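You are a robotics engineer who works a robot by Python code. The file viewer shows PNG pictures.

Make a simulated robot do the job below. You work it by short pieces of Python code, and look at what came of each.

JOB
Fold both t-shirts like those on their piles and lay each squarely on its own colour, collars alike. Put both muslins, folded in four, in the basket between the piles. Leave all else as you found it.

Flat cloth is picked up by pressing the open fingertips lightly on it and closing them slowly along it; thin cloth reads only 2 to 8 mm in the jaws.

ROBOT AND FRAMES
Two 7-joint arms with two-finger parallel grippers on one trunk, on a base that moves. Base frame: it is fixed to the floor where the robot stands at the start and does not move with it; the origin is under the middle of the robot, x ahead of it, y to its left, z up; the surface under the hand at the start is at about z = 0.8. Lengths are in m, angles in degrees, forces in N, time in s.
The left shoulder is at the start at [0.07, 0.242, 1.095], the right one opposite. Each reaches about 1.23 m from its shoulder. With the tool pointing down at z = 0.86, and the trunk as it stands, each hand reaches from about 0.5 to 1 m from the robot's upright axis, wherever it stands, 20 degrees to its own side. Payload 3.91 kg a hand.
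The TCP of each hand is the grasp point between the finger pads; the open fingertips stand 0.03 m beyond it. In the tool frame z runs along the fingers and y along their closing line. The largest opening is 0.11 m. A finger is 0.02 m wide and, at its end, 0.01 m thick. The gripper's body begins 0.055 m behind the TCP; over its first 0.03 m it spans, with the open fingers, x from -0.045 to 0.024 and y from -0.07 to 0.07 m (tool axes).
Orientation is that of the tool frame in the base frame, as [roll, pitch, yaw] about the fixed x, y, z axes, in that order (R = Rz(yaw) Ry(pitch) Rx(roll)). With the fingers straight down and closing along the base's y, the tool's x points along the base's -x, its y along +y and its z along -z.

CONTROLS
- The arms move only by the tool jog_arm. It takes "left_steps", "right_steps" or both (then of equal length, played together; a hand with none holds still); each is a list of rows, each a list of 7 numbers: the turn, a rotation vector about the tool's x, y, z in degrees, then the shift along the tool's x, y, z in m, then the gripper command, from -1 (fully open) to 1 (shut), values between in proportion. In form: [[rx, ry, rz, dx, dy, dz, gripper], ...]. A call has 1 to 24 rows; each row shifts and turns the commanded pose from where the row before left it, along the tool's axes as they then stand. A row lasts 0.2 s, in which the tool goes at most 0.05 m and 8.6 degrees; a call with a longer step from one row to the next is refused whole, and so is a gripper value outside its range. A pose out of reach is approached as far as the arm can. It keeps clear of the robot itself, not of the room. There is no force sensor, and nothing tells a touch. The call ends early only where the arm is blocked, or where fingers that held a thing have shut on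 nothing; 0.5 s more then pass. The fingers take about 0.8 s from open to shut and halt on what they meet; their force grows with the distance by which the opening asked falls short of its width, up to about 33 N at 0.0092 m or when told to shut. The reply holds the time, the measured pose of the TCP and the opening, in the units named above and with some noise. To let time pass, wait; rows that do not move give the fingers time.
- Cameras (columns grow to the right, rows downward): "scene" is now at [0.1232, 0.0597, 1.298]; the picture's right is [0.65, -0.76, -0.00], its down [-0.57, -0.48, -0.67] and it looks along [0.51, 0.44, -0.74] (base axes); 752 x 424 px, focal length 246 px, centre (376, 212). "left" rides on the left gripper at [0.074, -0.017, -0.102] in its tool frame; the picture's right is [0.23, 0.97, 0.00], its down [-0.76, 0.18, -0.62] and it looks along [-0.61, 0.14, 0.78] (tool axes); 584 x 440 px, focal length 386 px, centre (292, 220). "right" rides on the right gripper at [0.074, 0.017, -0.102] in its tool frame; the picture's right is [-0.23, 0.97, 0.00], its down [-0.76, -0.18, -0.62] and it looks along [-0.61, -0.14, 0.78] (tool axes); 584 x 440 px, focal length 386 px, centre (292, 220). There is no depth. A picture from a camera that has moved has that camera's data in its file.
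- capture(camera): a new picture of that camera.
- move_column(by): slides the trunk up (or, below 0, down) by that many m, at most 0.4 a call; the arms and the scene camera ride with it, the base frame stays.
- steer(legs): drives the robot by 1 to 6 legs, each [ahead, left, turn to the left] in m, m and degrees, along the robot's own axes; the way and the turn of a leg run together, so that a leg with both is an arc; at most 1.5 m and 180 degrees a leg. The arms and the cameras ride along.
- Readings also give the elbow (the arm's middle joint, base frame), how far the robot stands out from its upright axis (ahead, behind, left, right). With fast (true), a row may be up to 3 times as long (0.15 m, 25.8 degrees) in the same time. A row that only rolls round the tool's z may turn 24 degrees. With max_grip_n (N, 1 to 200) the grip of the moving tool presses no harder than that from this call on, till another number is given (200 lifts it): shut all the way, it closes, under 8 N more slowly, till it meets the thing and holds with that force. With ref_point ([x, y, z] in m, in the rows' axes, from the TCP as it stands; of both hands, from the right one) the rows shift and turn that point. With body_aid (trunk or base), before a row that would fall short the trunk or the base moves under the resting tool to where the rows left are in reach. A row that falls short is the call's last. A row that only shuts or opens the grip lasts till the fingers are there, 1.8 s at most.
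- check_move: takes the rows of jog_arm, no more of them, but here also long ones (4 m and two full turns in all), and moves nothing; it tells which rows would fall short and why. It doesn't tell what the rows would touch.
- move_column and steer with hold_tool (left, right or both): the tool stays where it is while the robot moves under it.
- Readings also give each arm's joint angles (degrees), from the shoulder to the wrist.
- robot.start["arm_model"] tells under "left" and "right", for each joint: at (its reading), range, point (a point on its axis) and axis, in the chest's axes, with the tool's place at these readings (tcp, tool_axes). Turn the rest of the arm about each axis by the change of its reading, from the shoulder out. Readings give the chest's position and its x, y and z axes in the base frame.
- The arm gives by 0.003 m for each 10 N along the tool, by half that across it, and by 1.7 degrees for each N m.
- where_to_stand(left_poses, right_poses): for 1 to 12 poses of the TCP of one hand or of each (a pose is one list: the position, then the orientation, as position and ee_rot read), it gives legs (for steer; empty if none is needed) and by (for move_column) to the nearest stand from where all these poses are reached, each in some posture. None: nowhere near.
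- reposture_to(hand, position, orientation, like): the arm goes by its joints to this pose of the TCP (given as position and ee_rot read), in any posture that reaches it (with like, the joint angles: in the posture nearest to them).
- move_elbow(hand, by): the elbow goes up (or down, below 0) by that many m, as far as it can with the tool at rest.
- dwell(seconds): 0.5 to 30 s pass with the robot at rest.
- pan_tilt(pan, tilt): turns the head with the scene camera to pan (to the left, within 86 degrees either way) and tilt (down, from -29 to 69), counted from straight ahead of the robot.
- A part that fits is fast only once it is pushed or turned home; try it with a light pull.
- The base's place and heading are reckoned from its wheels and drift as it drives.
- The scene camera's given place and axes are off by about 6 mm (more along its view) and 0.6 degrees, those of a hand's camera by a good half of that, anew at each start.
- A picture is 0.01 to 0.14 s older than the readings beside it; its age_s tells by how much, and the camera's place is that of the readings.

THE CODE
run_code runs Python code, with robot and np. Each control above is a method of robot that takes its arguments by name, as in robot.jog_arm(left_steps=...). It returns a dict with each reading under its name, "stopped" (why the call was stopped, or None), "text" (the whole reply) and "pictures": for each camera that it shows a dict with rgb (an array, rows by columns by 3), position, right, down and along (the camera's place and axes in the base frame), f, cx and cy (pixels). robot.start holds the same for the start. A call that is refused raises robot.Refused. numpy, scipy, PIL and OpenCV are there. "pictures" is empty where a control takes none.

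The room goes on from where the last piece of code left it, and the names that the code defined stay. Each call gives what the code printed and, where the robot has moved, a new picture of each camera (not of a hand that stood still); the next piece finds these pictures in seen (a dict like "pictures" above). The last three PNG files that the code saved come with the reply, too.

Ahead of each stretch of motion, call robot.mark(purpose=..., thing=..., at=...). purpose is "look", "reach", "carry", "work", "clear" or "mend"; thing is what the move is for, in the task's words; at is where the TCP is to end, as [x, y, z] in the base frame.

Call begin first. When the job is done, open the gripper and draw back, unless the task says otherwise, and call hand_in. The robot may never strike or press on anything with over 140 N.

Request:
begin()

```text
The code runs in /workdir/runs/start0.
time_s: 0.0
left_position: [0.4938, 0.7013, 0.9968]
left_ee_rot: [180.0, -0.1, -179.8]
left_grip_width: 0.11
left_joint angles: [-55.7, 78.4, 72.5, 115.0, 90.5, -107.3, 14.6]
left_elbow: [0.015, 0.779, 1.044]
right_position: [0.8428, 0.0319, 0.9687]
right_ee_rot: [-179.9, -0.1, 180.0]
right_grip_width: 0.11
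right_joint angles: [90.1, 21.2, -82.5, 85.7, 89.2, -97.3, 64.5]
right_elbow: [0.588, -0.404, 1.101]
trunk travel left (down, up): [-0.54, 0.4]
robot x, y, heading: [0.0014, -0.0001, -0.0]
stands out: [0.9, 0.27, 0.86, 0.48]
chest position: [0.0085, 0.0047, 1.0942]
chest axes: [[1.0, -0.0002, -0.0078], [0.0002, 1.0, -0.0043], [0.0078, 0.0043, 1.0]]
head pan, tilt: [40.6, 47.6]
at 0 s; pictures: scene, right, left
```

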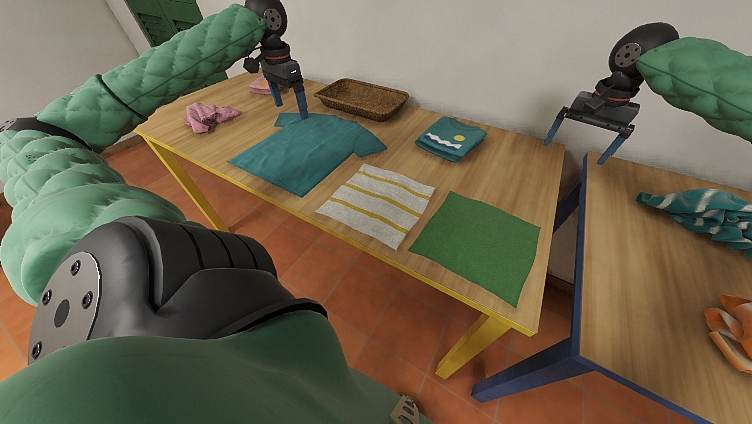

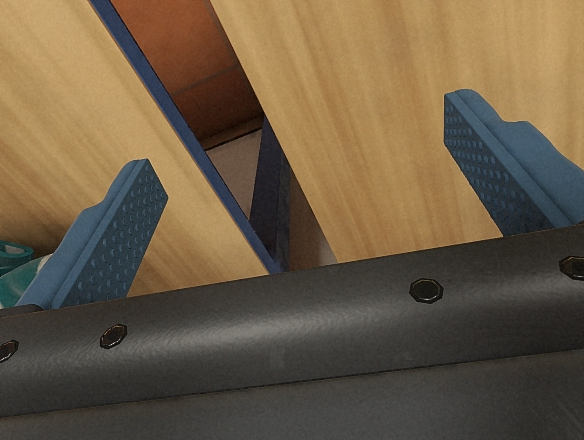

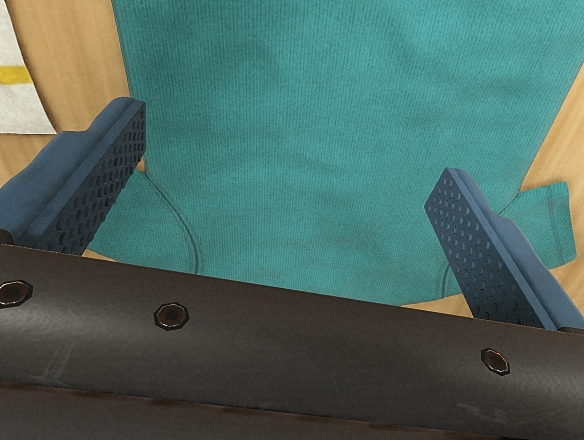

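```python
import numpy as np, cv2, json
from PIL import Image
s=robot.start
print([k for k in s])
print(s['text'] if 'text' in s else '')
for c,p in s['pictures'].items():
    print(c,{k:(v if k!='rgb' else v.shape) for k,v in p.items()})
print(s['arm_model'])
im=Image.fromarray(s['pictures']['scene']['rgb'])
im.crop((120,40,600,350)).resize((1440,930),Image.LANCZOS).save('a.png')
```

```text
['stopped', 'text', 'time_s', 'left_position', 'left_ee_rot', 'left_grip_width', 'left_joint angles', 'left_elbow', 'right_position', 'right_ee_rot', 'right_grip_width', 'right_joint angles', 'right_elbow', 'trunk travel left (down, up)', 'robot x, y, heading', 'stands out', 'chest position', 'chest axes', 'head pan, tilt', 'pictures', 'arm_model']
time_s: 0.0
left_position: [0.4938, 0.7013, 0.9968]
left_ee_rot: [180.0, -0.1, -179.8]
left_grip_width: 0.11
left_joint angles: [-55.7, 78.4, 72.5, 115.0, 90.5, -107.3, 14.6]
left_elbow: [0.015, 0.779, 1.044]
right_position: [0.8428, 0.0319, 0.9687]
right_ee_rot: [-179.9, -0.1, 180.0]
right_grip_width: 0.11
right_joint angles: [90.1, 21.2, -82.5, 85.7, 89.2, -97.3, 64.5]
right_elbow: [0.588, -0.404, 1.101]
trunk travel left (down, up): [-0.54, 0.4]
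robot x, y, heading: [0.0014, -0.0001, -0.0]
stands out: [0.9, 0.27, 0.86, 0.48]
chest position: [0.0085, 0.0047, 1.0942]
chest axes: [[1.0, -0.0002, -0.0078], [0.0002, 1.0, -0.0043], [0.0078, 0.0043, 1.0]]
head pan, tilt: [40.6, 47.6]
scene {'position': array([0.1232, 0.0597, 1.298 ]), 'right': array([ 0.6509, -0.7592, -0.0018]), 'down': array([-0.5656, -0.4834, -0.6682]), 'along': array([ 0.5064,  0.4359, -0.744 ]), 'f': 245.7, 'cx': 376.0, 'cy': 212.0, 'age_s': 0.025, 'rgb': (424, 752, 3)}
right {'position': array([0.7687, 0.0486, 1.0704]), 'right': array([ 0.2263,  0.974 , -0.0032]), 'down': array([ 0.7634, -0.1753,  0.6218]), 'along': array([ 0.6051, -0.1431, -0.7832]), 'f': 386.3, 'cx': 292.0, 'cy': 220.0, 'age_s': 0.031, 'rgb': (440, 584, 3)}
left {'position': array([0.4198, 0.6834, 1.0993]), 'right': array([-2.316e-01,  9.728e-01,  8.000e-04]), 'down': array([0.7631, 0.1812, 0.6204]), 'along': array([ 0.6033,  0.1443, -0.7843]), 'f': 386.3, 'cx': 292.0, 'cy': 220.0, 'age_s': 0.037, 'rgb': (440, 584, 3)}
{'left': {'at': [-55.7, 78.35, 72.54, 114.96, 90.5, -107.27, 14.63], 'range': [[-66.0, 170.0], [-23.0, 147.0], [-147.0, 147.0], [2.0, 144.0], [-164.0, 164.0], [-115.0, 115.0], [-172.0, 172.0]], 'point': [[0.0615, 0.1511, 0.0019], [0.0615, 0.2378, 0.0022], [0.0345, 0.3968, -0.0157], [0.0066, 0.7748, -0.047], [0.1628, 0.7724, 0.0027], [0.4755, 0.691, 0.1069], [0.4762, 0.6915, 0.0519]], 'axis': [[0.0, -1.0, -0.0043], [0.57, 0.0036, -0.8216], [0.1659, -0.9799, 0.1108], [0.3022, -0.0565, -0.9516], [-0.921, 0.24, -0.3068], [-0.2483, -0.9686, -0.0122], [-0.0132, -0.0092, 0.9999]], 'slides': [False, False, False, False, False, False, False], 'tcp': [0.478, 0.6927, -0.0831], 'tool_axes': [[-0.9999, -0.0042, -0.0132], [-0.0043, 0.9999, 0.0092], [0.0132, 0.0092, -0.9999]]},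 'right': {'at': [90.09, 21.16, -82.45, 85.72, 89.23, -97.27, 64.46], 'range': [[-66.0, 170.0], [-23.0, 147.0], [-147.0, 147.0], [2.0, 144.0], [-164.0, 164.0], [-115.0, 115.0], [-172.0, 172.0]], 'point': [[0.0615, -0.1606, 0.0005], [0.0615, -0.2472, 0.0002], [0.2128, -0.3058, 0.0013], [0.579, -0.4082, 0.0092], [0.6805, -0.2812, 0.0313], [0.8248, 0.0224, 0.0784], [0.8256, 0.0227, 0.0234]], 'axis': [[0.0, -1.0, -0.0043], [0.0094, 0.0043, -0.9999], [0.9325, -0.361, 0.0072], [-0.0567, -0.1268, 0.9903], [0.4253, 0.8944, 0.1388], [0.9024, -0.4307, 0.0101], [0.0145, 0.0068, -0.9999]], 'slides': [False, False, False, False, False, False, False], 'tcp': [0.8276, 0.0237, -0.1116], 'tool_axes': [[-0.9999, -0.0005, -0.0145], [-0.0006, 1.0, 0.0068], [0.0145, 0.0068, -0.9999]]}}
at 0 s; pictures: a.png
```

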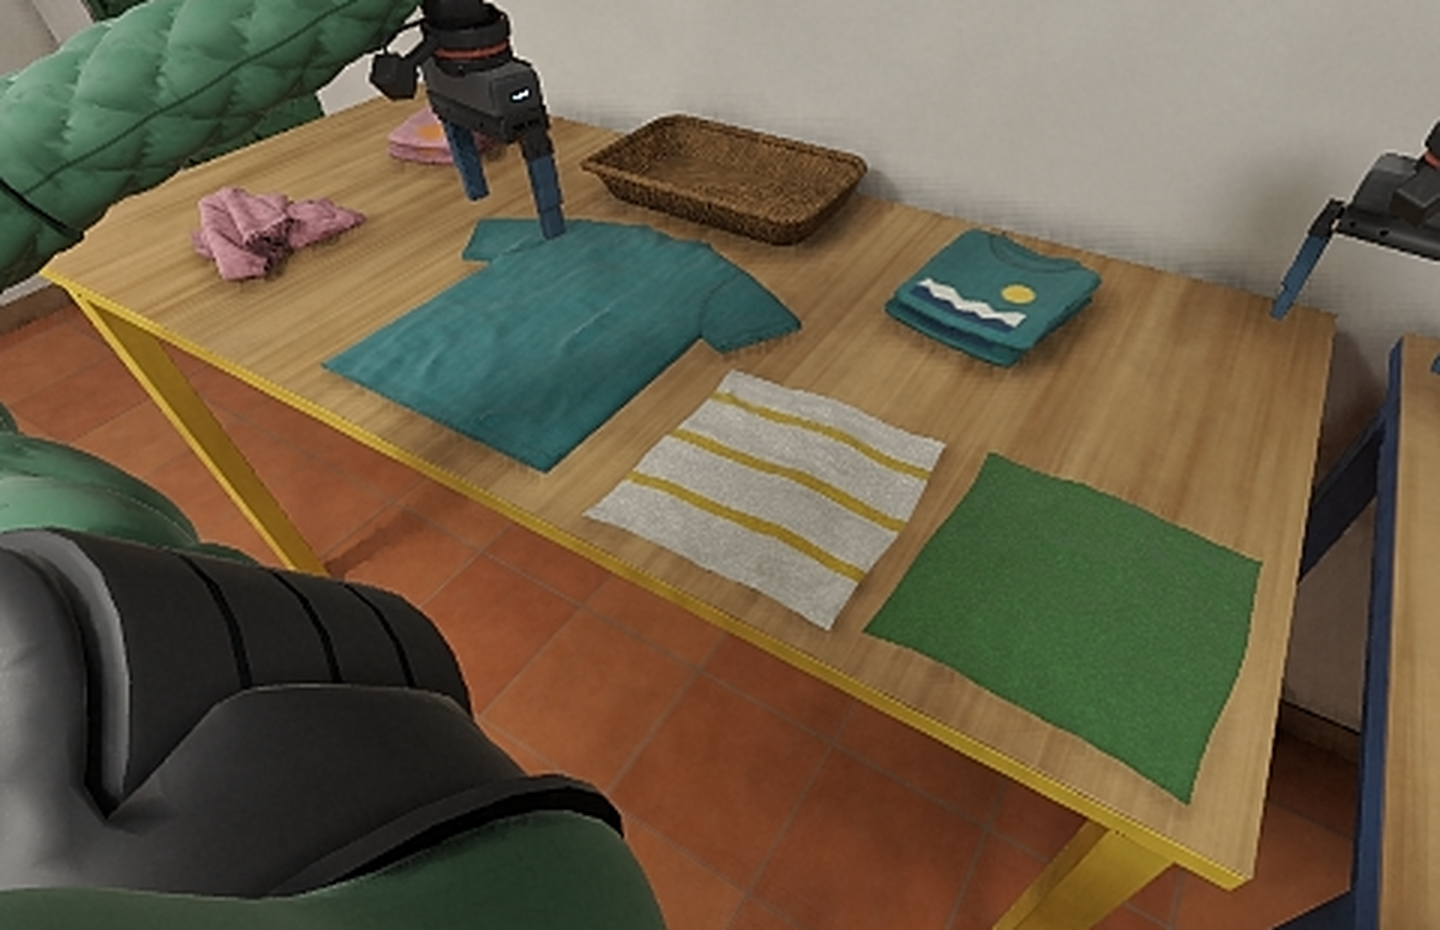

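```python
from scipy.spatial.transform import Rotation as Rot
np.set_printoptions(precision=4,suppress=True,linewidth=160)
def ray(p,u,v):
    d=p['along']+p['right']*(u-p['cx'])/p['f']+p['down']*(v-p['cy'])/p['f']
    return d
def px2w(p,u,v,z=0.8):
    d=ray(p,u,v); t=(z-p['position'][2])/d[2]
    return p['position']+t*d
def w2px(p,P):
    d=np.asarray(P,float)-p['position']
    zz=d@p['along']
    return np.stack([p['cx']+p['f']*(d@p['right'])/zz, p['cy']+p['f']*(d@p['down'])/zz],-1)
def ortho(p,xr,yr,z=0.8,res=0.001,grid=0.1,name=None):
    # up = +x, left = +y
    xs=np.arange(xr[1],xr[0],-res); ys=np.arange(yr[1],yr[0],-res)
    X,Y=np.meshgrid(xs,ys,indexing='ij')
    P=np.stack([X,Y,np.full_like(X,z)],-1)
    uv=w2px(p,P).astype(np.float32)
    bad=((P-p['position'])@p['along'])<0.01
    uv[bad]=-100
    o=cv2.remap(p['rgb'],uv[...,0],uv[...,1],cv2.INTER_CUBIC)
    if grid:
        for x in np.arange(np.ceil(xr[0]/grid)*grid,xr[1],grid):
            r=int(round((xr[1]-x)/res)); 
            if 0<=r<o.shape[0]: o[r,::4]=(255,255,255); cv2.putText(o,'%.2f'%x,(2,r-2),0,0.4,(255,255,0),1)
        for y in np.arange(np.ceil(yr[0]/grid)*grid,yr[1],grid):
            c=int(round((yr[1]-y)/res)); 
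            if 0<=c<o.shape[1]: o[::4,c]=(255,255,255); cv2.putText(o,'%.2f'%y,(c+2,12),0,0.4,(255,255,0),1)
    if name: Image.fromarray(o).save(name)
    return o
S0=s['pictures']
ortho(S0['scene'],(0.0,1.3),(-0.3,1.9),z=0.8,res=0.0015,name='a.png');
ortho(S0['left'],(0.2,1.0),(0.3,1.2),z=0.8,res=0.001,name='b.png');
ortho(S0['right'],(0.6,1.3),(-0.4,0.4),z=0.8,res=0.001,name='c.png');
```

```text
at 0 s; pictures: a.png, b.png, c.png
```

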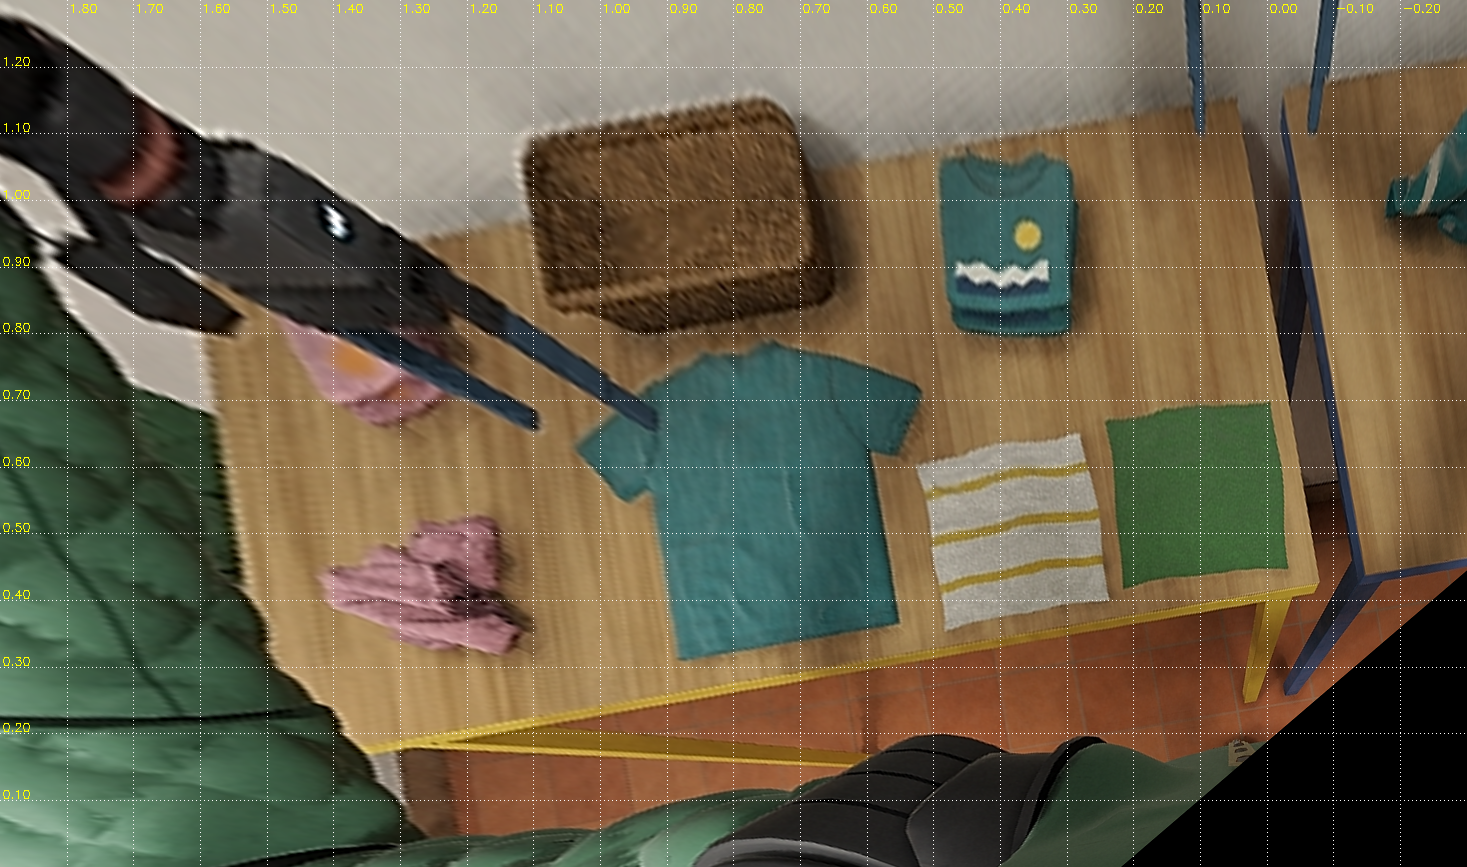

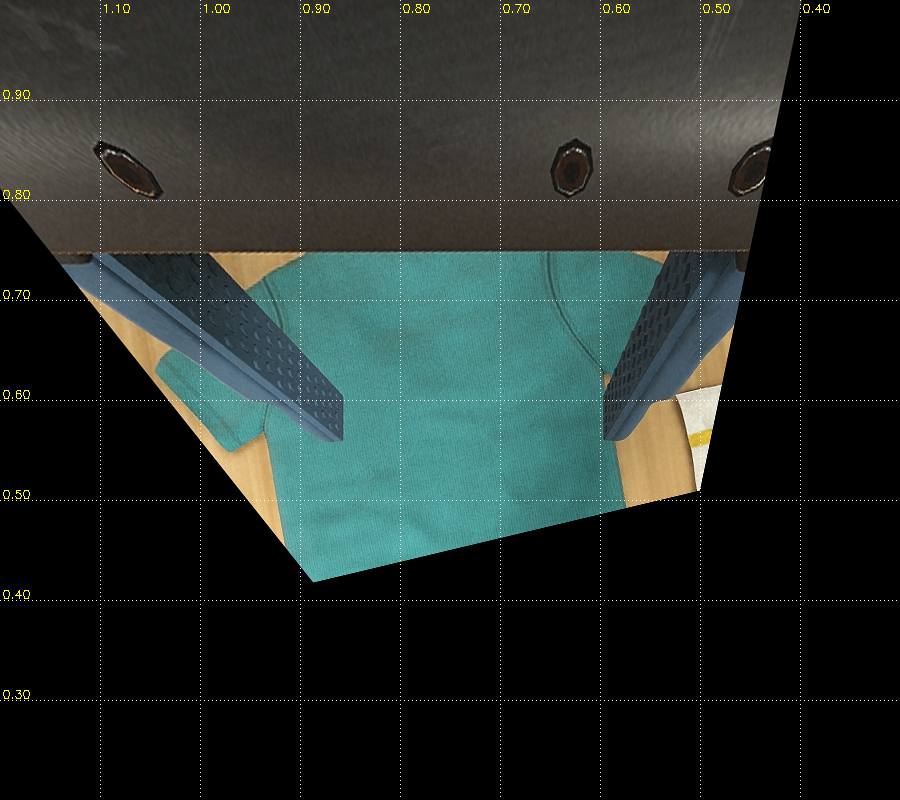

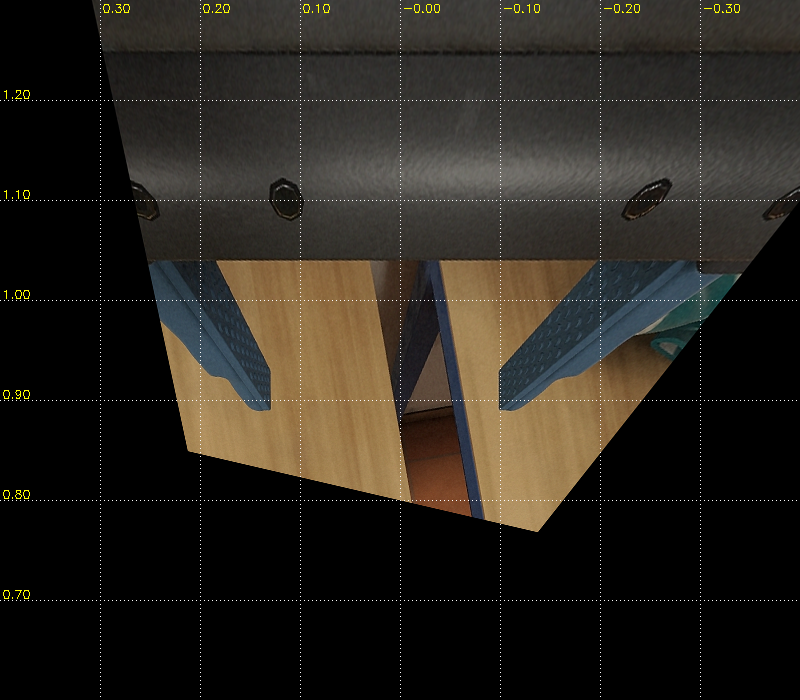

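```python
AM=s['arm_model']
def fk_chest(hand,q):
    m=AM[hand]; R=np.eye(3); t=np.zeros(3); pts=[];axs=[]
    for i in range(7):
        a=np.array(m['axis'][i]); a/=np.linalg.norm(a); p=np.array(m['point'][i])
        pts.append(R@p+t); axs.append(R@a)
        Ri=Rot.from_rotvec(a*np.radians(q[i]-m['at'][i])).as_matrix()
        t=R@(p-Ri@p)+t; R=R@Ri
    return R@np.array(m['tcp'])+t, R@np.array(m['tool_axes']).T, np.array(pts), np.array(axs)
for h in ('left','right'):
    p,R,pts,axs=fk_chest(h,s[h+'_joint angles'])
    C=np.array(s['chest axes']).T
    print(h,C@p+s['chest position'],s[h+'_position'],Rot.from_matrix(C@R).as_euler('xyz',degrees=True))
    print(fk_chest(h,[0,0,0,0,0,0,0])[2],fk_chest(h,[0,0,0,0,0,0,0])[0])
r=robot.check_move(left_steps=[[0,0,30,0.1,0,0,-1]])
print(r)
r=robot.check_move(left_steps=[[0,0,0,0.1,0.3,0.1,-1],[0,0,0,0.0,-0.9,0.0,-1]])
print(r)
print([m for m in dir(robot) if not m.startswith('_')])
```

```text
left [0.4861 0.6964 1.0043] [0.4938, 0.7013, 0.9968] [ 179.6778    0.2437 -179.8831]
[[ 0.0615  0.1511  0.0019]
 [ 0.0616  0.2378  0.0022]
 [ 0.0627  0.2385 -0.16  ]
 [ 0.1029  0.2401 -0.5382]
 [ 0.0671  0.2408 -0.6982]
 [ 0.0698  0.2423 -1.0377]
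 [ 0.0702  0.2426 -1.0927]] [ 0.0713  0.2431 -1.2277]
right [0.8356 0.0269 0.9757] [0.8428, 0.0319, 0.9687] [179.942    0.3873 179.9164]
[[ 0.0615 -0.1606  0.0005]
 [ 0.0616 -0.2472  0.0001]
 [ 0.0628 -0.2465 -0.1621]
 [ 0.1028 -0.2449 -0.5403]
 [ 0.0669 -0.2443 -0.7004]
 [ 0.0695 -0.2427 -1.0399]
 [ 0.0699 -0.2425 -1.0949]] [ 0.071  -0.2419 -1.2299]
{'stopped': None, 'text': 'every row is in reach', 'every row is in reach': '', 'pictures': {}}
{'stopped': None, 'text': 'left hand would fall short: row 2 (row 2: joint 4 at its end (1 is at the shoulder); short by 0.368 m and 0.0 degrees; the last pose is in reach with the trunk moved by -0.2 m; with body_aid the robot looks for a place from which the rows are in reach)', 'left hand would fall short': 'row 2 (row 2: joint 4 at its end (1 is at the shoulder); short by 0.368 m and 0.0 degrees; the last pose is in reach with the trunk moved by -0.2 m; with body_aid the robot looks for a place from which the rows are in reach)', 'pictures': {}}
['Refused', 'start']
at 0 s; pictures: scene
```

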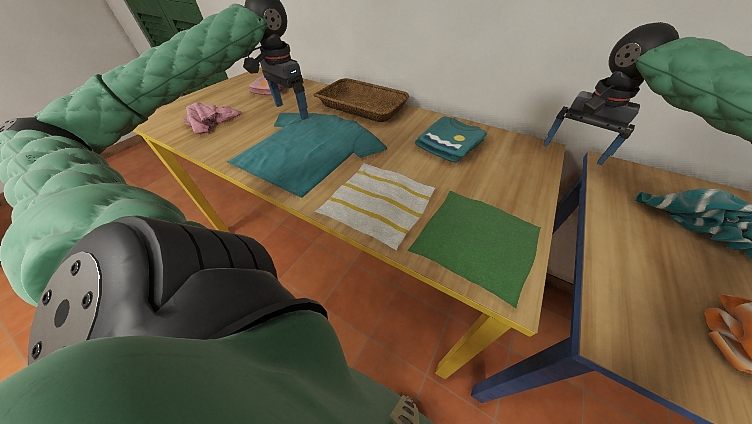

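```python
LOG=[]
def upd(r):
    global ST
    ST=r; LOG.append(r)
    if r.get('stopped'): print('STOPPED:',r['stopped'])
    return r
def brief(r=None):
    r=r or ST
    for k in ('time_s','left_position','left_ee_rot','left_grip_width','left_joint angles','right_position','right_ee_rot','right_grip_width','right_joint angles','robot x, y, heading','chest position'):
        if k in r: print(k,r[k])
robot.mark(purpose='reach',thing='teal t-shirt',at=[0.494,0.701,1.247])
upd(robot.move_column(by=0.25)); brief()
c=robot.capture(camera='scene'); P1=c['pictures']['scene']
print({k:v for k,v in P1.items() if k!='rgb'})
ortho(P1,(0.0,1.3),(-0.3,1.9),z=0.8,res=0.0015,name='a.png');
```

```text
time_s 3.7
left_position [0.4945, 0.7015, 1.2459]
left_ee_rot [180.0, -0.2, -179.8]
left_grip_width 0.11
left_joint angles [-56.2, 78.2, 73.0, 115.2, 90.6, -107.3, 14.7]
right_position [0.8429, 0.0324, 1.2181]
right_ee_rot [-179.8, -0.1, 180.0]
right_grip_width 0.11
right_joint angles [90.1, 21.3, -82.4, 86.0, 89.3, -97.4, 64.6]
robot x, y, heading [0.0014, -0.0001, -0.0]
chest position [0.0108, 0.006, 1.3435]
{'position': array([0.1255, 0.0611, 1.5473]), 'right': array([ 0.6508, -0.7592, -0.0018]), 'down': array([-0.5658, -0.4834, -0.668 ]), 'along': array([ 0.5062,  0.4358, -0.7442]), 'f': 245.7, 'cx': 376.0, 'cy': 212.0, 'age_s': 0.035}
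at 4 s; pictures: scene, right, left, a.png
```

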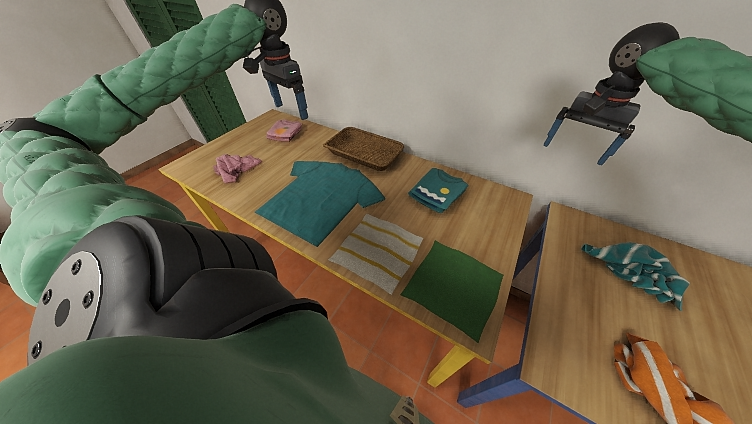

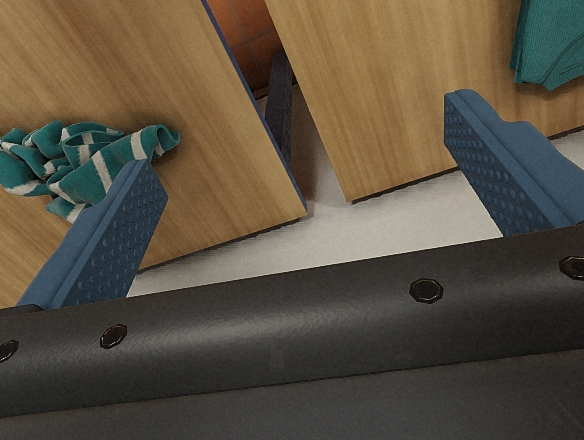

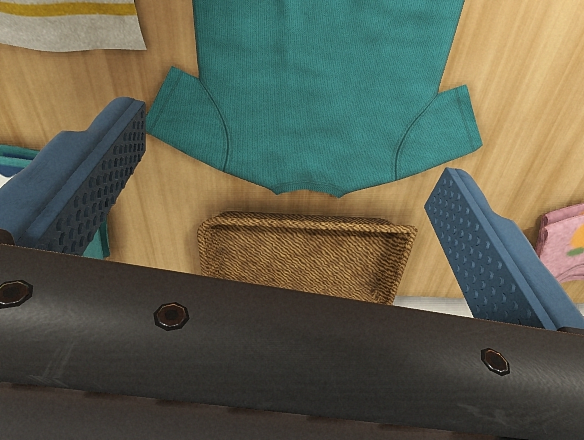

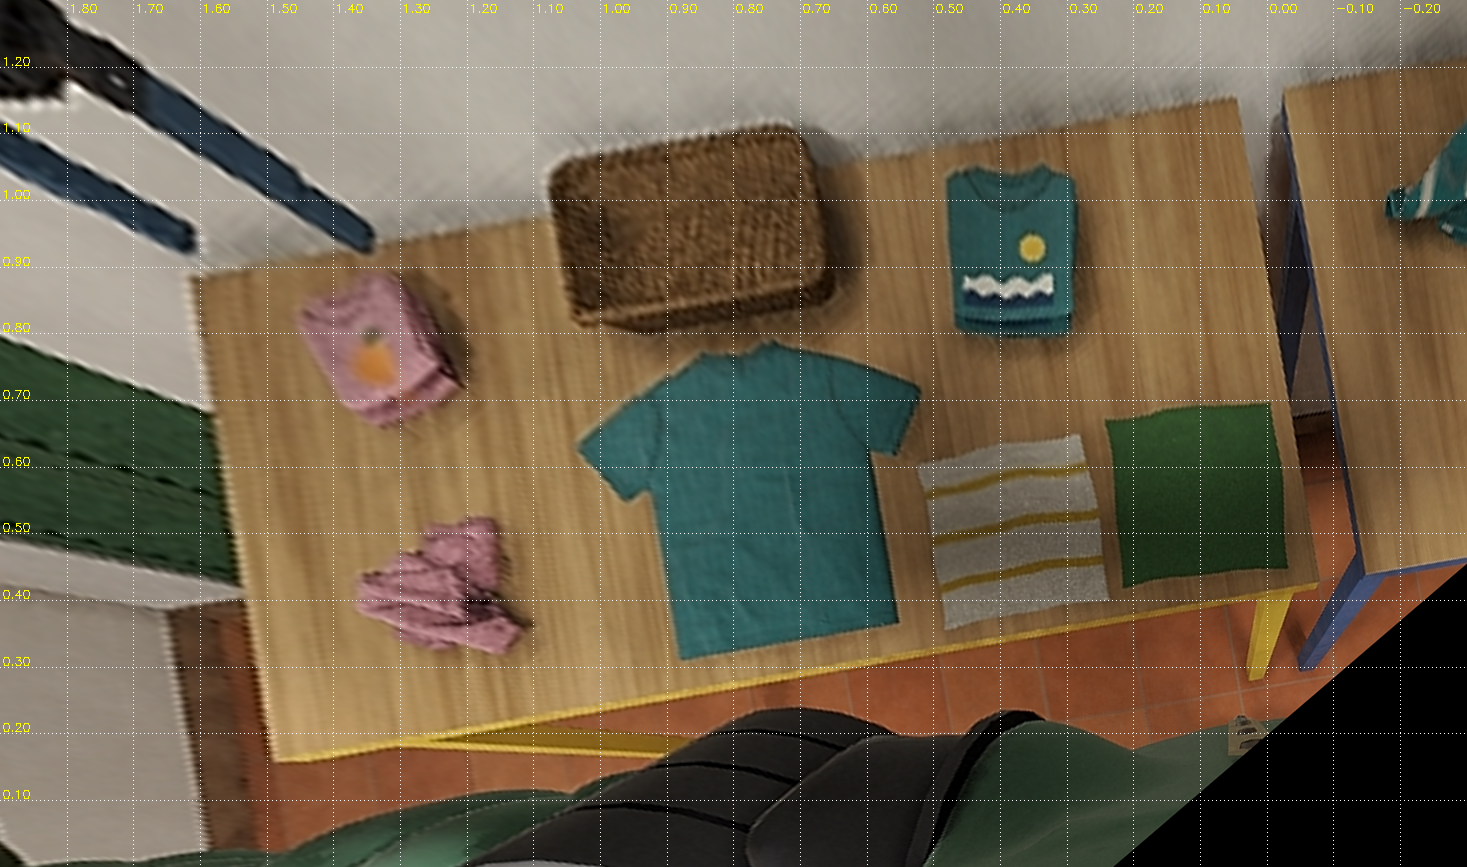

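```python
S1=dict(seen)
ortho(S1['left'],(0.45,1.15),(0.3,1.5),z=0.8,res=0.001,name='a.png');
im=Image.fromarray(S1['scene']['rgb'])
a=im.crop((200,100,320,195)).resize((840,665),Image.LANCZOS); b=im.crop((390,150,485,225)).resize((842,665),Image.LANCZOS)
o=Image.new('RGB',(1682,665)); o.paste(a,(0,0)); o.paste(b,(840,0)); o.save('b.png')
im=Image.fromarray(S0['scene']['rgb'])
im.crop((400,105,500,175)).resize((1000,700),Image.LANCZOS).save('c.png')
```

```text
at 4 s; pictures: a.png, b.png, c.png
```

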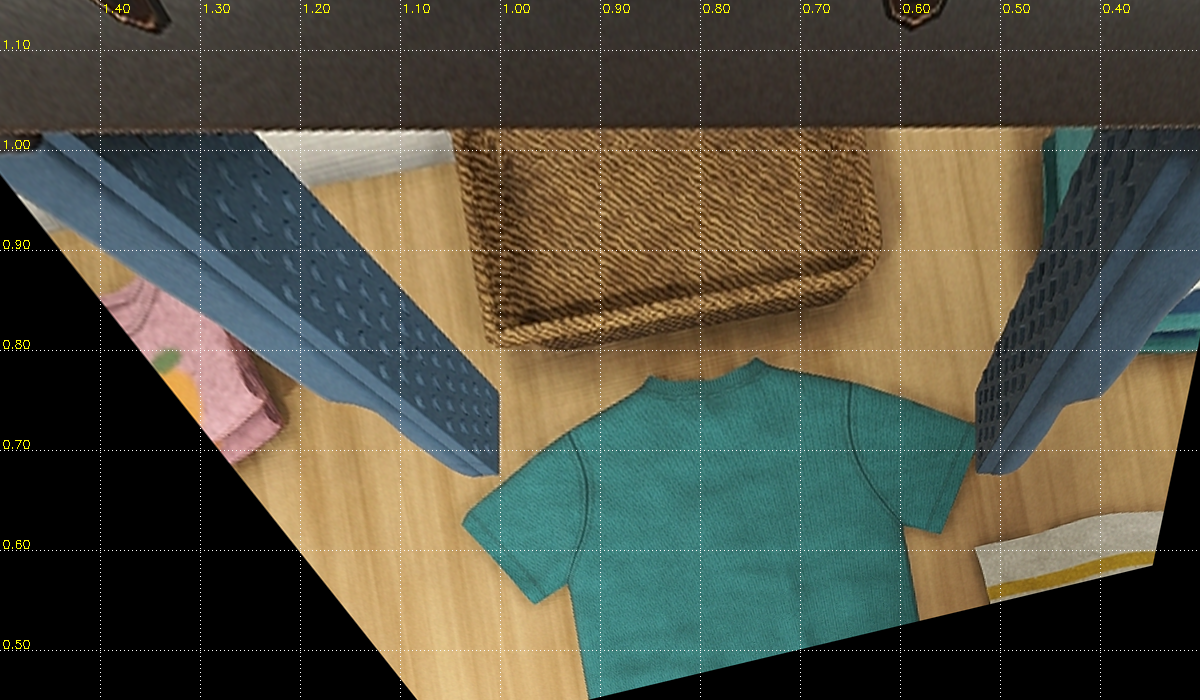

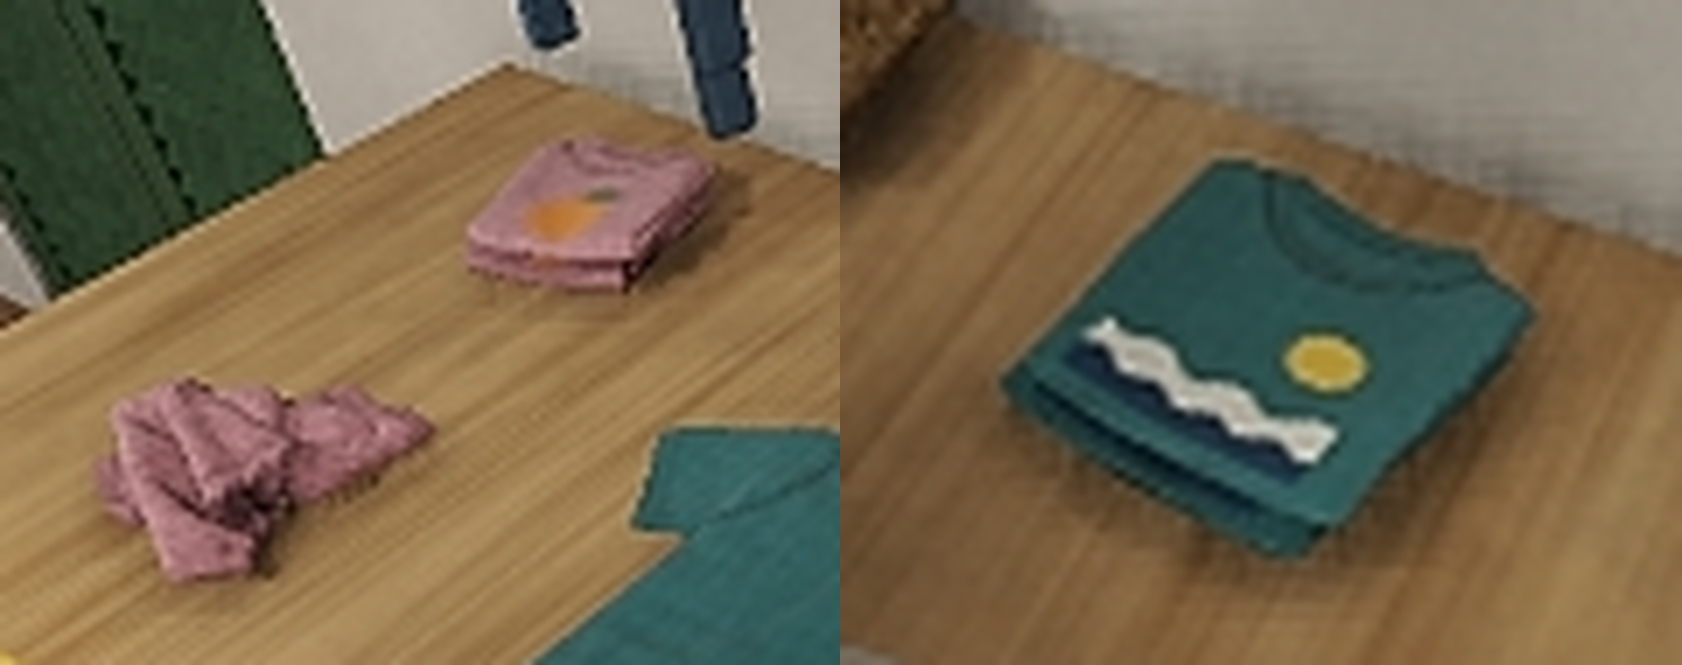

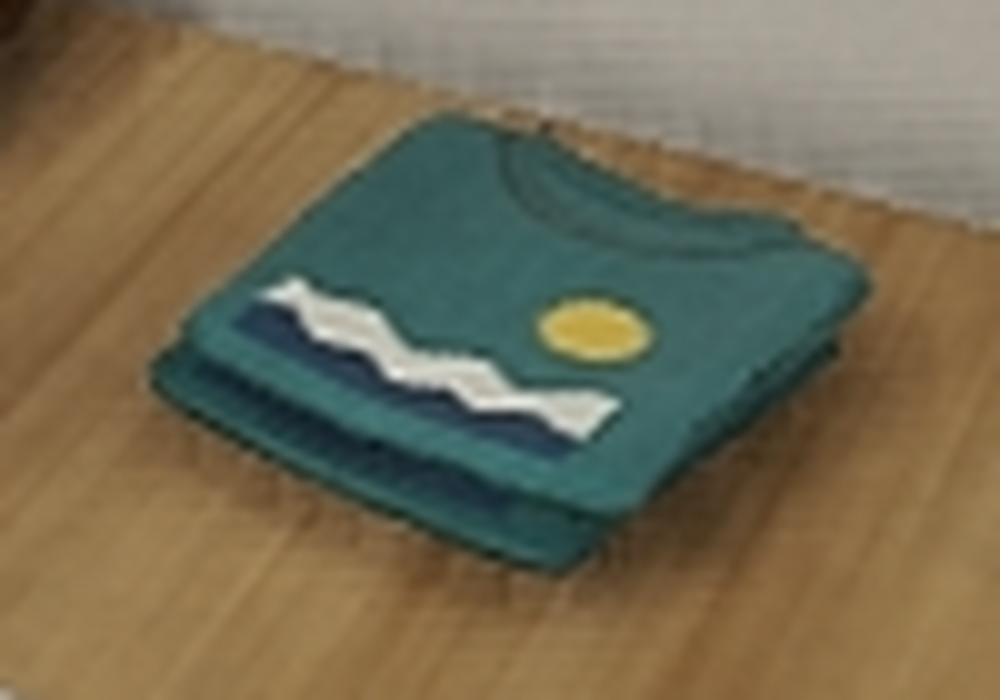

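```python
TH=np.radians(9.7); U=np.array([np.cos(TH),np.sin(TH),0]); V=np.array([-np.sin(TH),np.cos(TH),0]); Z=np.array([0,0,1.])
RT=np.stack([U,V,Z],1)   # table axes -> base
def T2B(p): return RT@np.asarray(p,float)
def B2T(p): return RT.T@np.asarray(p,float)
def leg_to(u,v,h):
    x,y,hd=ST['robot x, y, heading']; tgt=T2B([u,v,0])[:2]; d=tgt-np.array([x,y])
    dth=np.radians(h+9.7-hd); a=np.radians(hd)+dth/2
    k=1 if abs(dth)<1e-6 else (dth/2)/np.sin(dth/2)
    return [float(k*(np.cos(a)*d[0]+np.sin(a)*d[1])),float(k*(-np.sin(a)*d[0]+np.cos(a)*d[1])),float(np.degrees(dth))]
def camT(p):
    q=dict(p)
    for k in ('position','right','down','along'): q[k]=RT.T@np.asarray(p[k])
    return q
lg=leg_to(0.03,0.58,0); print(lg)
robot.mark(purpose='reach',thing='teal t-shirt',at=T2B([0.52,1.28,1.246]).tolist())
upd(robot.steer(legs=[lg])); brief()
robot.mark(purpose='look',thing='teal t-shirt',at=ST['left_position'])
upd(robot.pan_tilt(pan=0,tilt=55))
c=robot.capture(camera='scene'); P2=camT(c['pictures']['scene'])
ortho(P2,(0.3,1.25),(-0.2,1.5),z=0.8,res=0.00115,name='a.png');
```

```text
[-0.020555989461361907, 0.5813717571964474, 9.7]
time_s 8.4
left_position [0.295, 1.3391, 1.2475]
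left_ee_rot [179.9, -0.2, -170.1]
left_grip_width 0.11
left_joint angles [-56.1, 78.3, 73.0, 115.3, 90.7, -107.4, 14.9]
right_position [0.7514, 0.7378, 1.2183]
right_ee_rot [-179.9, -0.1, -170.3]
right_grip_width 0.11
right_joint angles [90.1, 21.4, -82.4, 86.1, 89.3, -97.4, 64.6]
robot x, y, heading [-0.0734, 0.5646, 9.6]
chest position [-0.065, 0.5731, 1.3435]
at 10 s; pictures: scene, right, left, a.png
```

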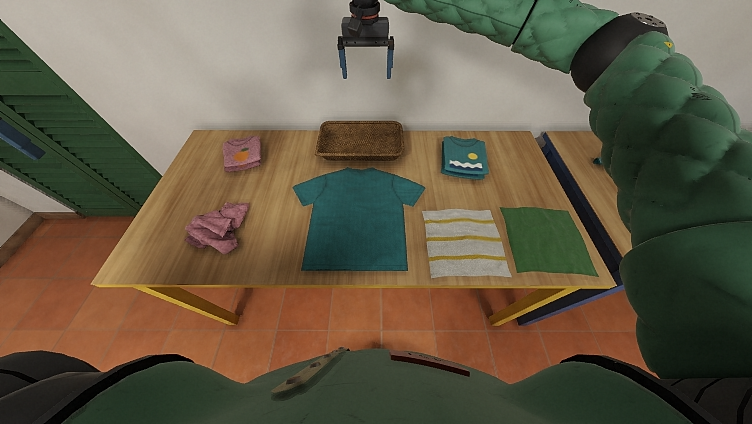

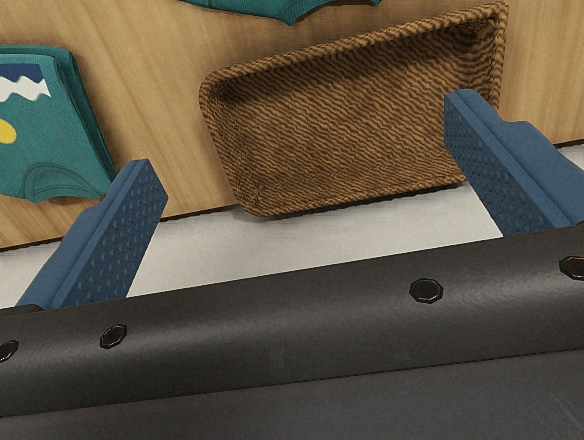

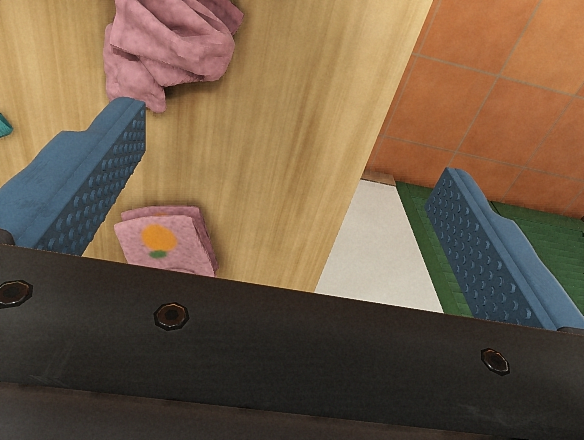

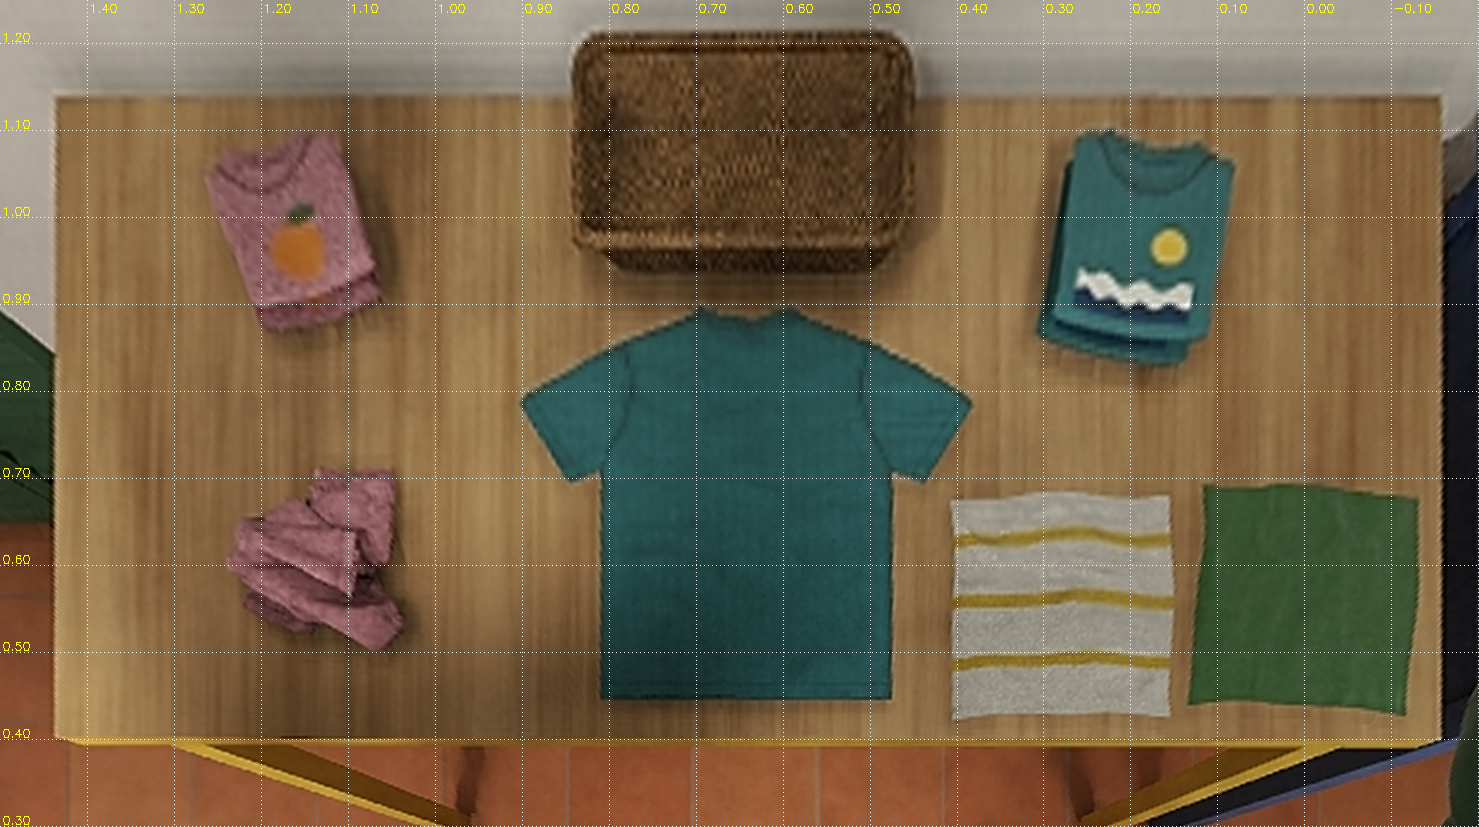

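```python
S2={k:camT(v) for k,v in seen.items()}
def tri(obs):
    A=np.zeros((3,3)); b=np.zeros(3)
    for p,uv in obs:
        d=ray(p,*uv); d=d/np.linalg.norm(d); M=np.eye(3)-np.outer(d,d); A+=M; b+=M@p['position']
    X=np.linalg.solve(A,b)
    return X,[np.round(w2px(p,X)-np.array(uv),1) for p,uv in obs]
def blob(p,box,fn):
    x0,y0,x1,y1=box; a=p['rgb'][y0:y1,x0:x1].astype(float); m=fn(a[...,0],a[...,1],a[...,2])
    ys,xs=np.nonzero(m); return (xs.mean()+x0+0.5,ys.mean()+y0+0.5)
yel=lambda r,g,b:(r>130)&(g>110)&(b<0.6*g)
ora=lambda r,g,b:(r>130)&(b<0.45*r)&(g<0.72*r)
s0=camT(S0['scene']); s1=camT(S1['scene'])
o=[(s0,blob(s0,(450,132,470,145),yel)),(s1,blob(s1,(437,185,452,196),yel)),(S2['scene'],blob(S2['scene'],(465,150,479,161),yel))]
print([x[1] for x in o]); print(tri(o))
o=[(s1,blob(s1,(274,125,292,136),ora)),(S2['scene'],blob(S2['scene'],(233,148,251,162),ora)),(S2['left'],blob(S2['left'],(135,220,185,255),ora))]
print([x[1] for x in o]); print(tri(o))
def multi(lst,name):
    h=max(a.shape[0] for a in lst); Image.fromarray(np.concatenate([np.pad(a,((0,h-a.shape[0]),(0,4),(0,0))) for a in lst],1)).save(name)
multi([ortho(S2[c],(0.78,1.14),(0.02,0.38),z=0.835,res=0.0005,grid=0.05) for c in ('scene','right')],'a.png')
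multi([ortho(S2[c],(0.8,1.14),(0.98,1.32),z=0.835,res=0.0005,grid=0.05) for c in ('scene','left')],'b.png')
```

```text
[(np.float64(459.36206896551727), np.float64(138.01724137931035)), (np.float64(444.66), np.float64(190.9)), (np.float64(472.8448275862069), np.float64(156.32758620689654))]
(array([0.9178, 0.1787, 0.8441]), [array([ 0.1, -0.3]), array([-0.2,  0.8]), array([-0. , -0.6])])
[(np.float64(280.1666666666667), np.float64(131.25757575757575)), (np.float64(241.15420560747663), np.float64(156.4158878504673)), (np.float64(158.83580980683507), np.float64(238.24294205052007))]
(array([0.9244, 1.1296, 0.8358]), [array([0.2, 0.1]), array([-0.4, -0.9]), array([ 0.4, -2.1])])
at 10 s; pictures: a.png, b.png
```

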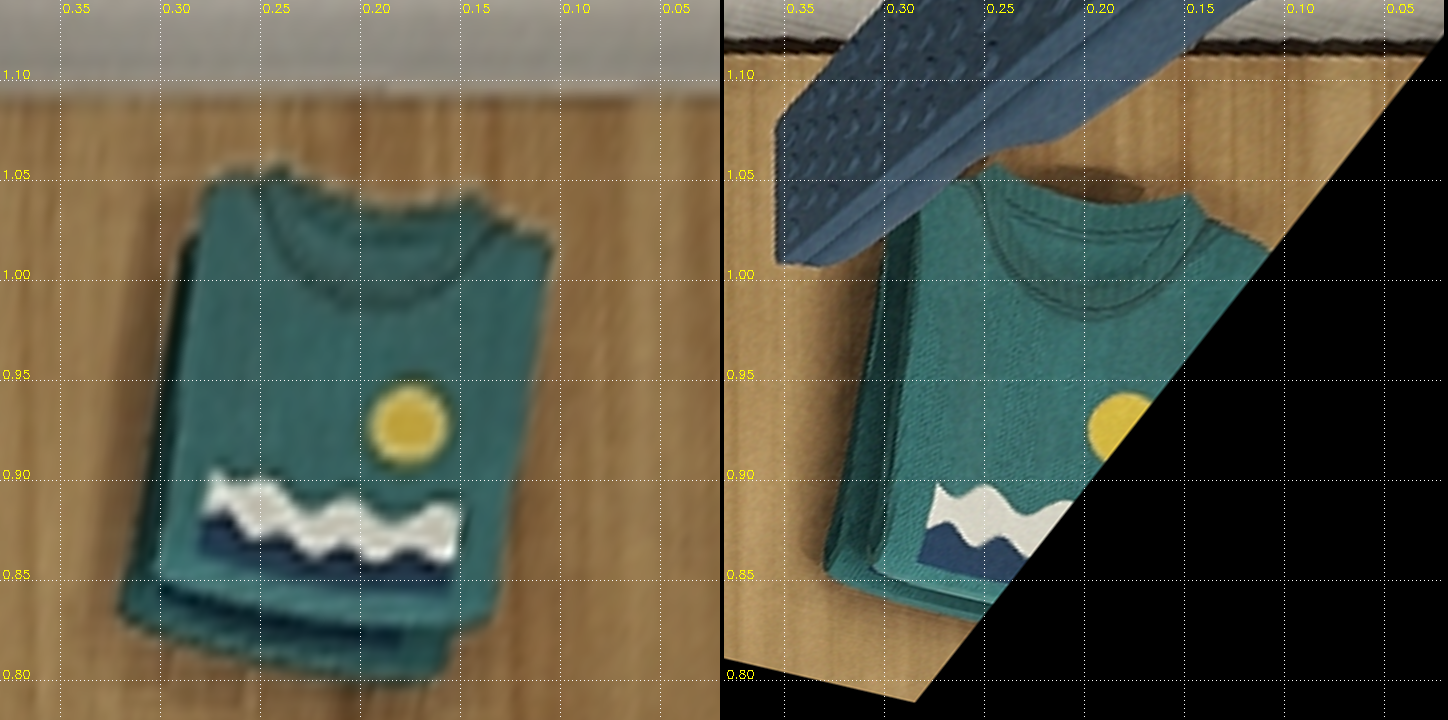

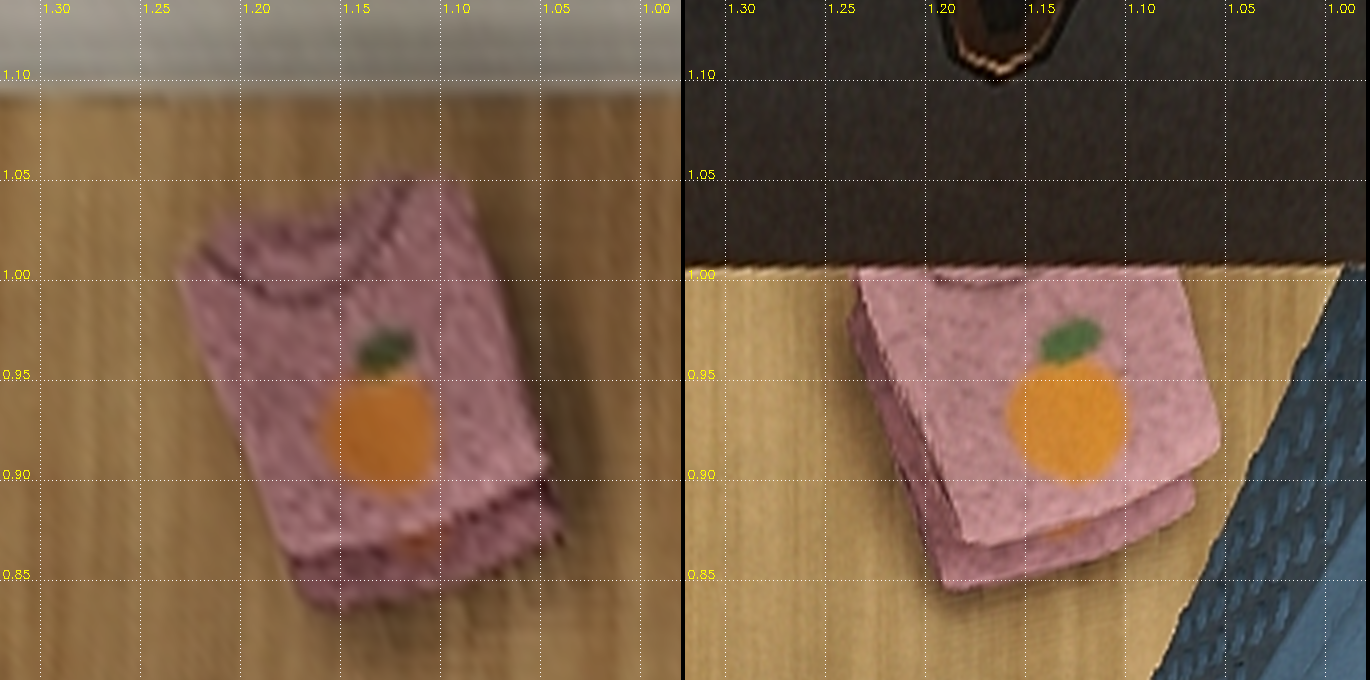

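```python
from scipy.spatial.transform import Slerp
from scipy.interpolate import PchipInterpolator
R0=np.diag([-1.,1.,-1.])
def ori(yaw=0,lu=0,lv=0):
    # fingers down; yaw about z (0: closing along v, camera on the robot's side); wrist leaning toward (lu,lv) degrees
    a=np.hypot(lu,lv); L=np.eye(3) if a<1e-9 else Rot.from_rotvec(np.radians(a)*np.cross(Z,[lu/a,lv/a,0])).as_matrix()
    return L@Rot.from_euler('z',yaw,degrees=True).as_matrix()@R0
def meas(h,r=None):
    r=r or ST
    R=RT.T@Rot.from_euler('xyz',r[h+'_ee_rot'],degrees=True).as_matrix(); p=B2T(r[h+'_position'])
    return p+0.03*R[:,2],R          # fingertip point, table frame
CMD={}; GW={'left':0.11,'right':0.11}
def sync(*hs):
    for h in hs or ('left','right'): CMD[h]=meas(h)
sync()
def g_of(w): return float(np.clip(1-2*w/0.11,-1,1))
def mkrows(h,seq,start=None):
    p,R=start or CMD[h]; rows=[]
    for (p2,R2,w) in seq:
        d=R.T@((p2-0.03*R2[:,2])-(p-0.03*R[:,2])); rv=np.degrees(Rot.from_matrix(R.T@R2).as_rotvec())
        rows.append([*map(float,rv),*map(float,d),g_of(w)]); p,R=p2,R2
    return rows
def path(h,wps,n,ease=True,start=None):
    # wps: [(fraction, tip, R, width)], smooth through them in n rows
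    p0,Rs,w0=start or (*CMD[h],GW[h])
    ts=[0]+[w[0] for w in wps]; P=np.array([p0]+[np.asarray(w[1],float) for w in wps])
    sl=Slerp(ts,Rot.from_matrix(np.array([Rs]+[w[2] for w in wps]))); W=[w0]+[w[3] for w in wps]
    f=PchipInterpolator(ts,P); t=np.arange(1,n+1)/n
    if ease: t=t-0.55*np.sin(2*np.pi*t)/(2*np.pi)
    t=np.clip(t*ts[-1],0,ts[-1])
    return [(f(x),sl(x).as_matrix(),float(np.interp(x,ts,W))) for x in t]
def limits(rows):
    a=np.array(rows); return np.linalg.norm(a[:,3:6],axis=1).max(),np.linalg.norm(a[:,:3],axis=1).max()
def check(L=None,R=None):
    kw={}
    for h,q in (('left',L),('right',R)):
        if q is not None:
            print(h,len(q),'rows, max step',np.round(limits(mkrows(h,q)),3))
            if len(q)>24: q=[q[i] for i in np.unique(np.linspace(0,len(q)-1,24).round().astype(int))]
            kw[h+'_steps']=mkrows(h,q)
    t=robot.check_move(**kw)['text']; print(t); return t=='every row is in reach'
def go(L=None,R=None,**kw):
    n=len(L if L is not None else R); k=-(-n//24); cuts=np.linspace(0,n,k+1).round().astype(int)
    for a,b in zip(cuts[:-1],cuts[1:]):
        args={h+'_steps':mkrows(h,q[a:b]) for h,q in (('left',L),('right',R)) if q is not None}
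        r=upd(robot.jog_arm(**args,**kw))
        for h,q in (('left',L),('right',R)):
            if q is not None: CMD[h]=(np.array(q[b-1][0]),q[b-1][1]); GW[h]=q[b-1][2]
        if r.get('stopped'): print(r['text']); break
    rep(); return not r.get('stopped')
def rep():
    for h in ('left','right'):
        p,R=meas(h); print(h,'tip',p,'err mm',np.round((p-CMD[h][0])*1000,1),'rot err',np.round(np.degrees(Rot.from_matrix(R@CMD[h][1].T).as_rotvec()),1),'w',ST[h+'_grip_width'],'q',ST[h+'_joint angles'])
    print('t',ST['time_s'],'chest',ST['chest position'])
def mark(purpose,thing,tip): robot.mark(purpose=purpose,thing=thing,at=[float(x) for x in T2B(np.asarray(tip,float)+[0,0,0.03])])
def cap(c): return camT(robot.capture(camera=c)['pictures'][c])
L=path('left',[(0.6,[0.73,0.93,0.97],ori(),0.05),(1,[0.772,0.865,0.85],ori(),0.036)],18)
R=path('right',[(0.6,[0.52,0.755,0.97],ori(),0.05),(1,[0.461,0.787,0.85],ori(),0.032)],18)
if check(L,R):
    mark('reach','teal t-shirt: left sleeve and hem corner',[0.772,0.865,0.80])
    go(L,R)
```

```text
left 18 rows, max step [0.061 0.04 ]
right 18 rows, max step [0.056 0.032]
left hand would fall short: row 14, 15, 16, 17, 18 (row 14: joint 1, 2 at its end (1 is at the shoulder); short by 0.006 m and 0.0 degrees; another posture of the arm reaches the last pose; with body_aid the robot looks for a place from which the rows are in reach)
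at 10 s; pictures: scene
```

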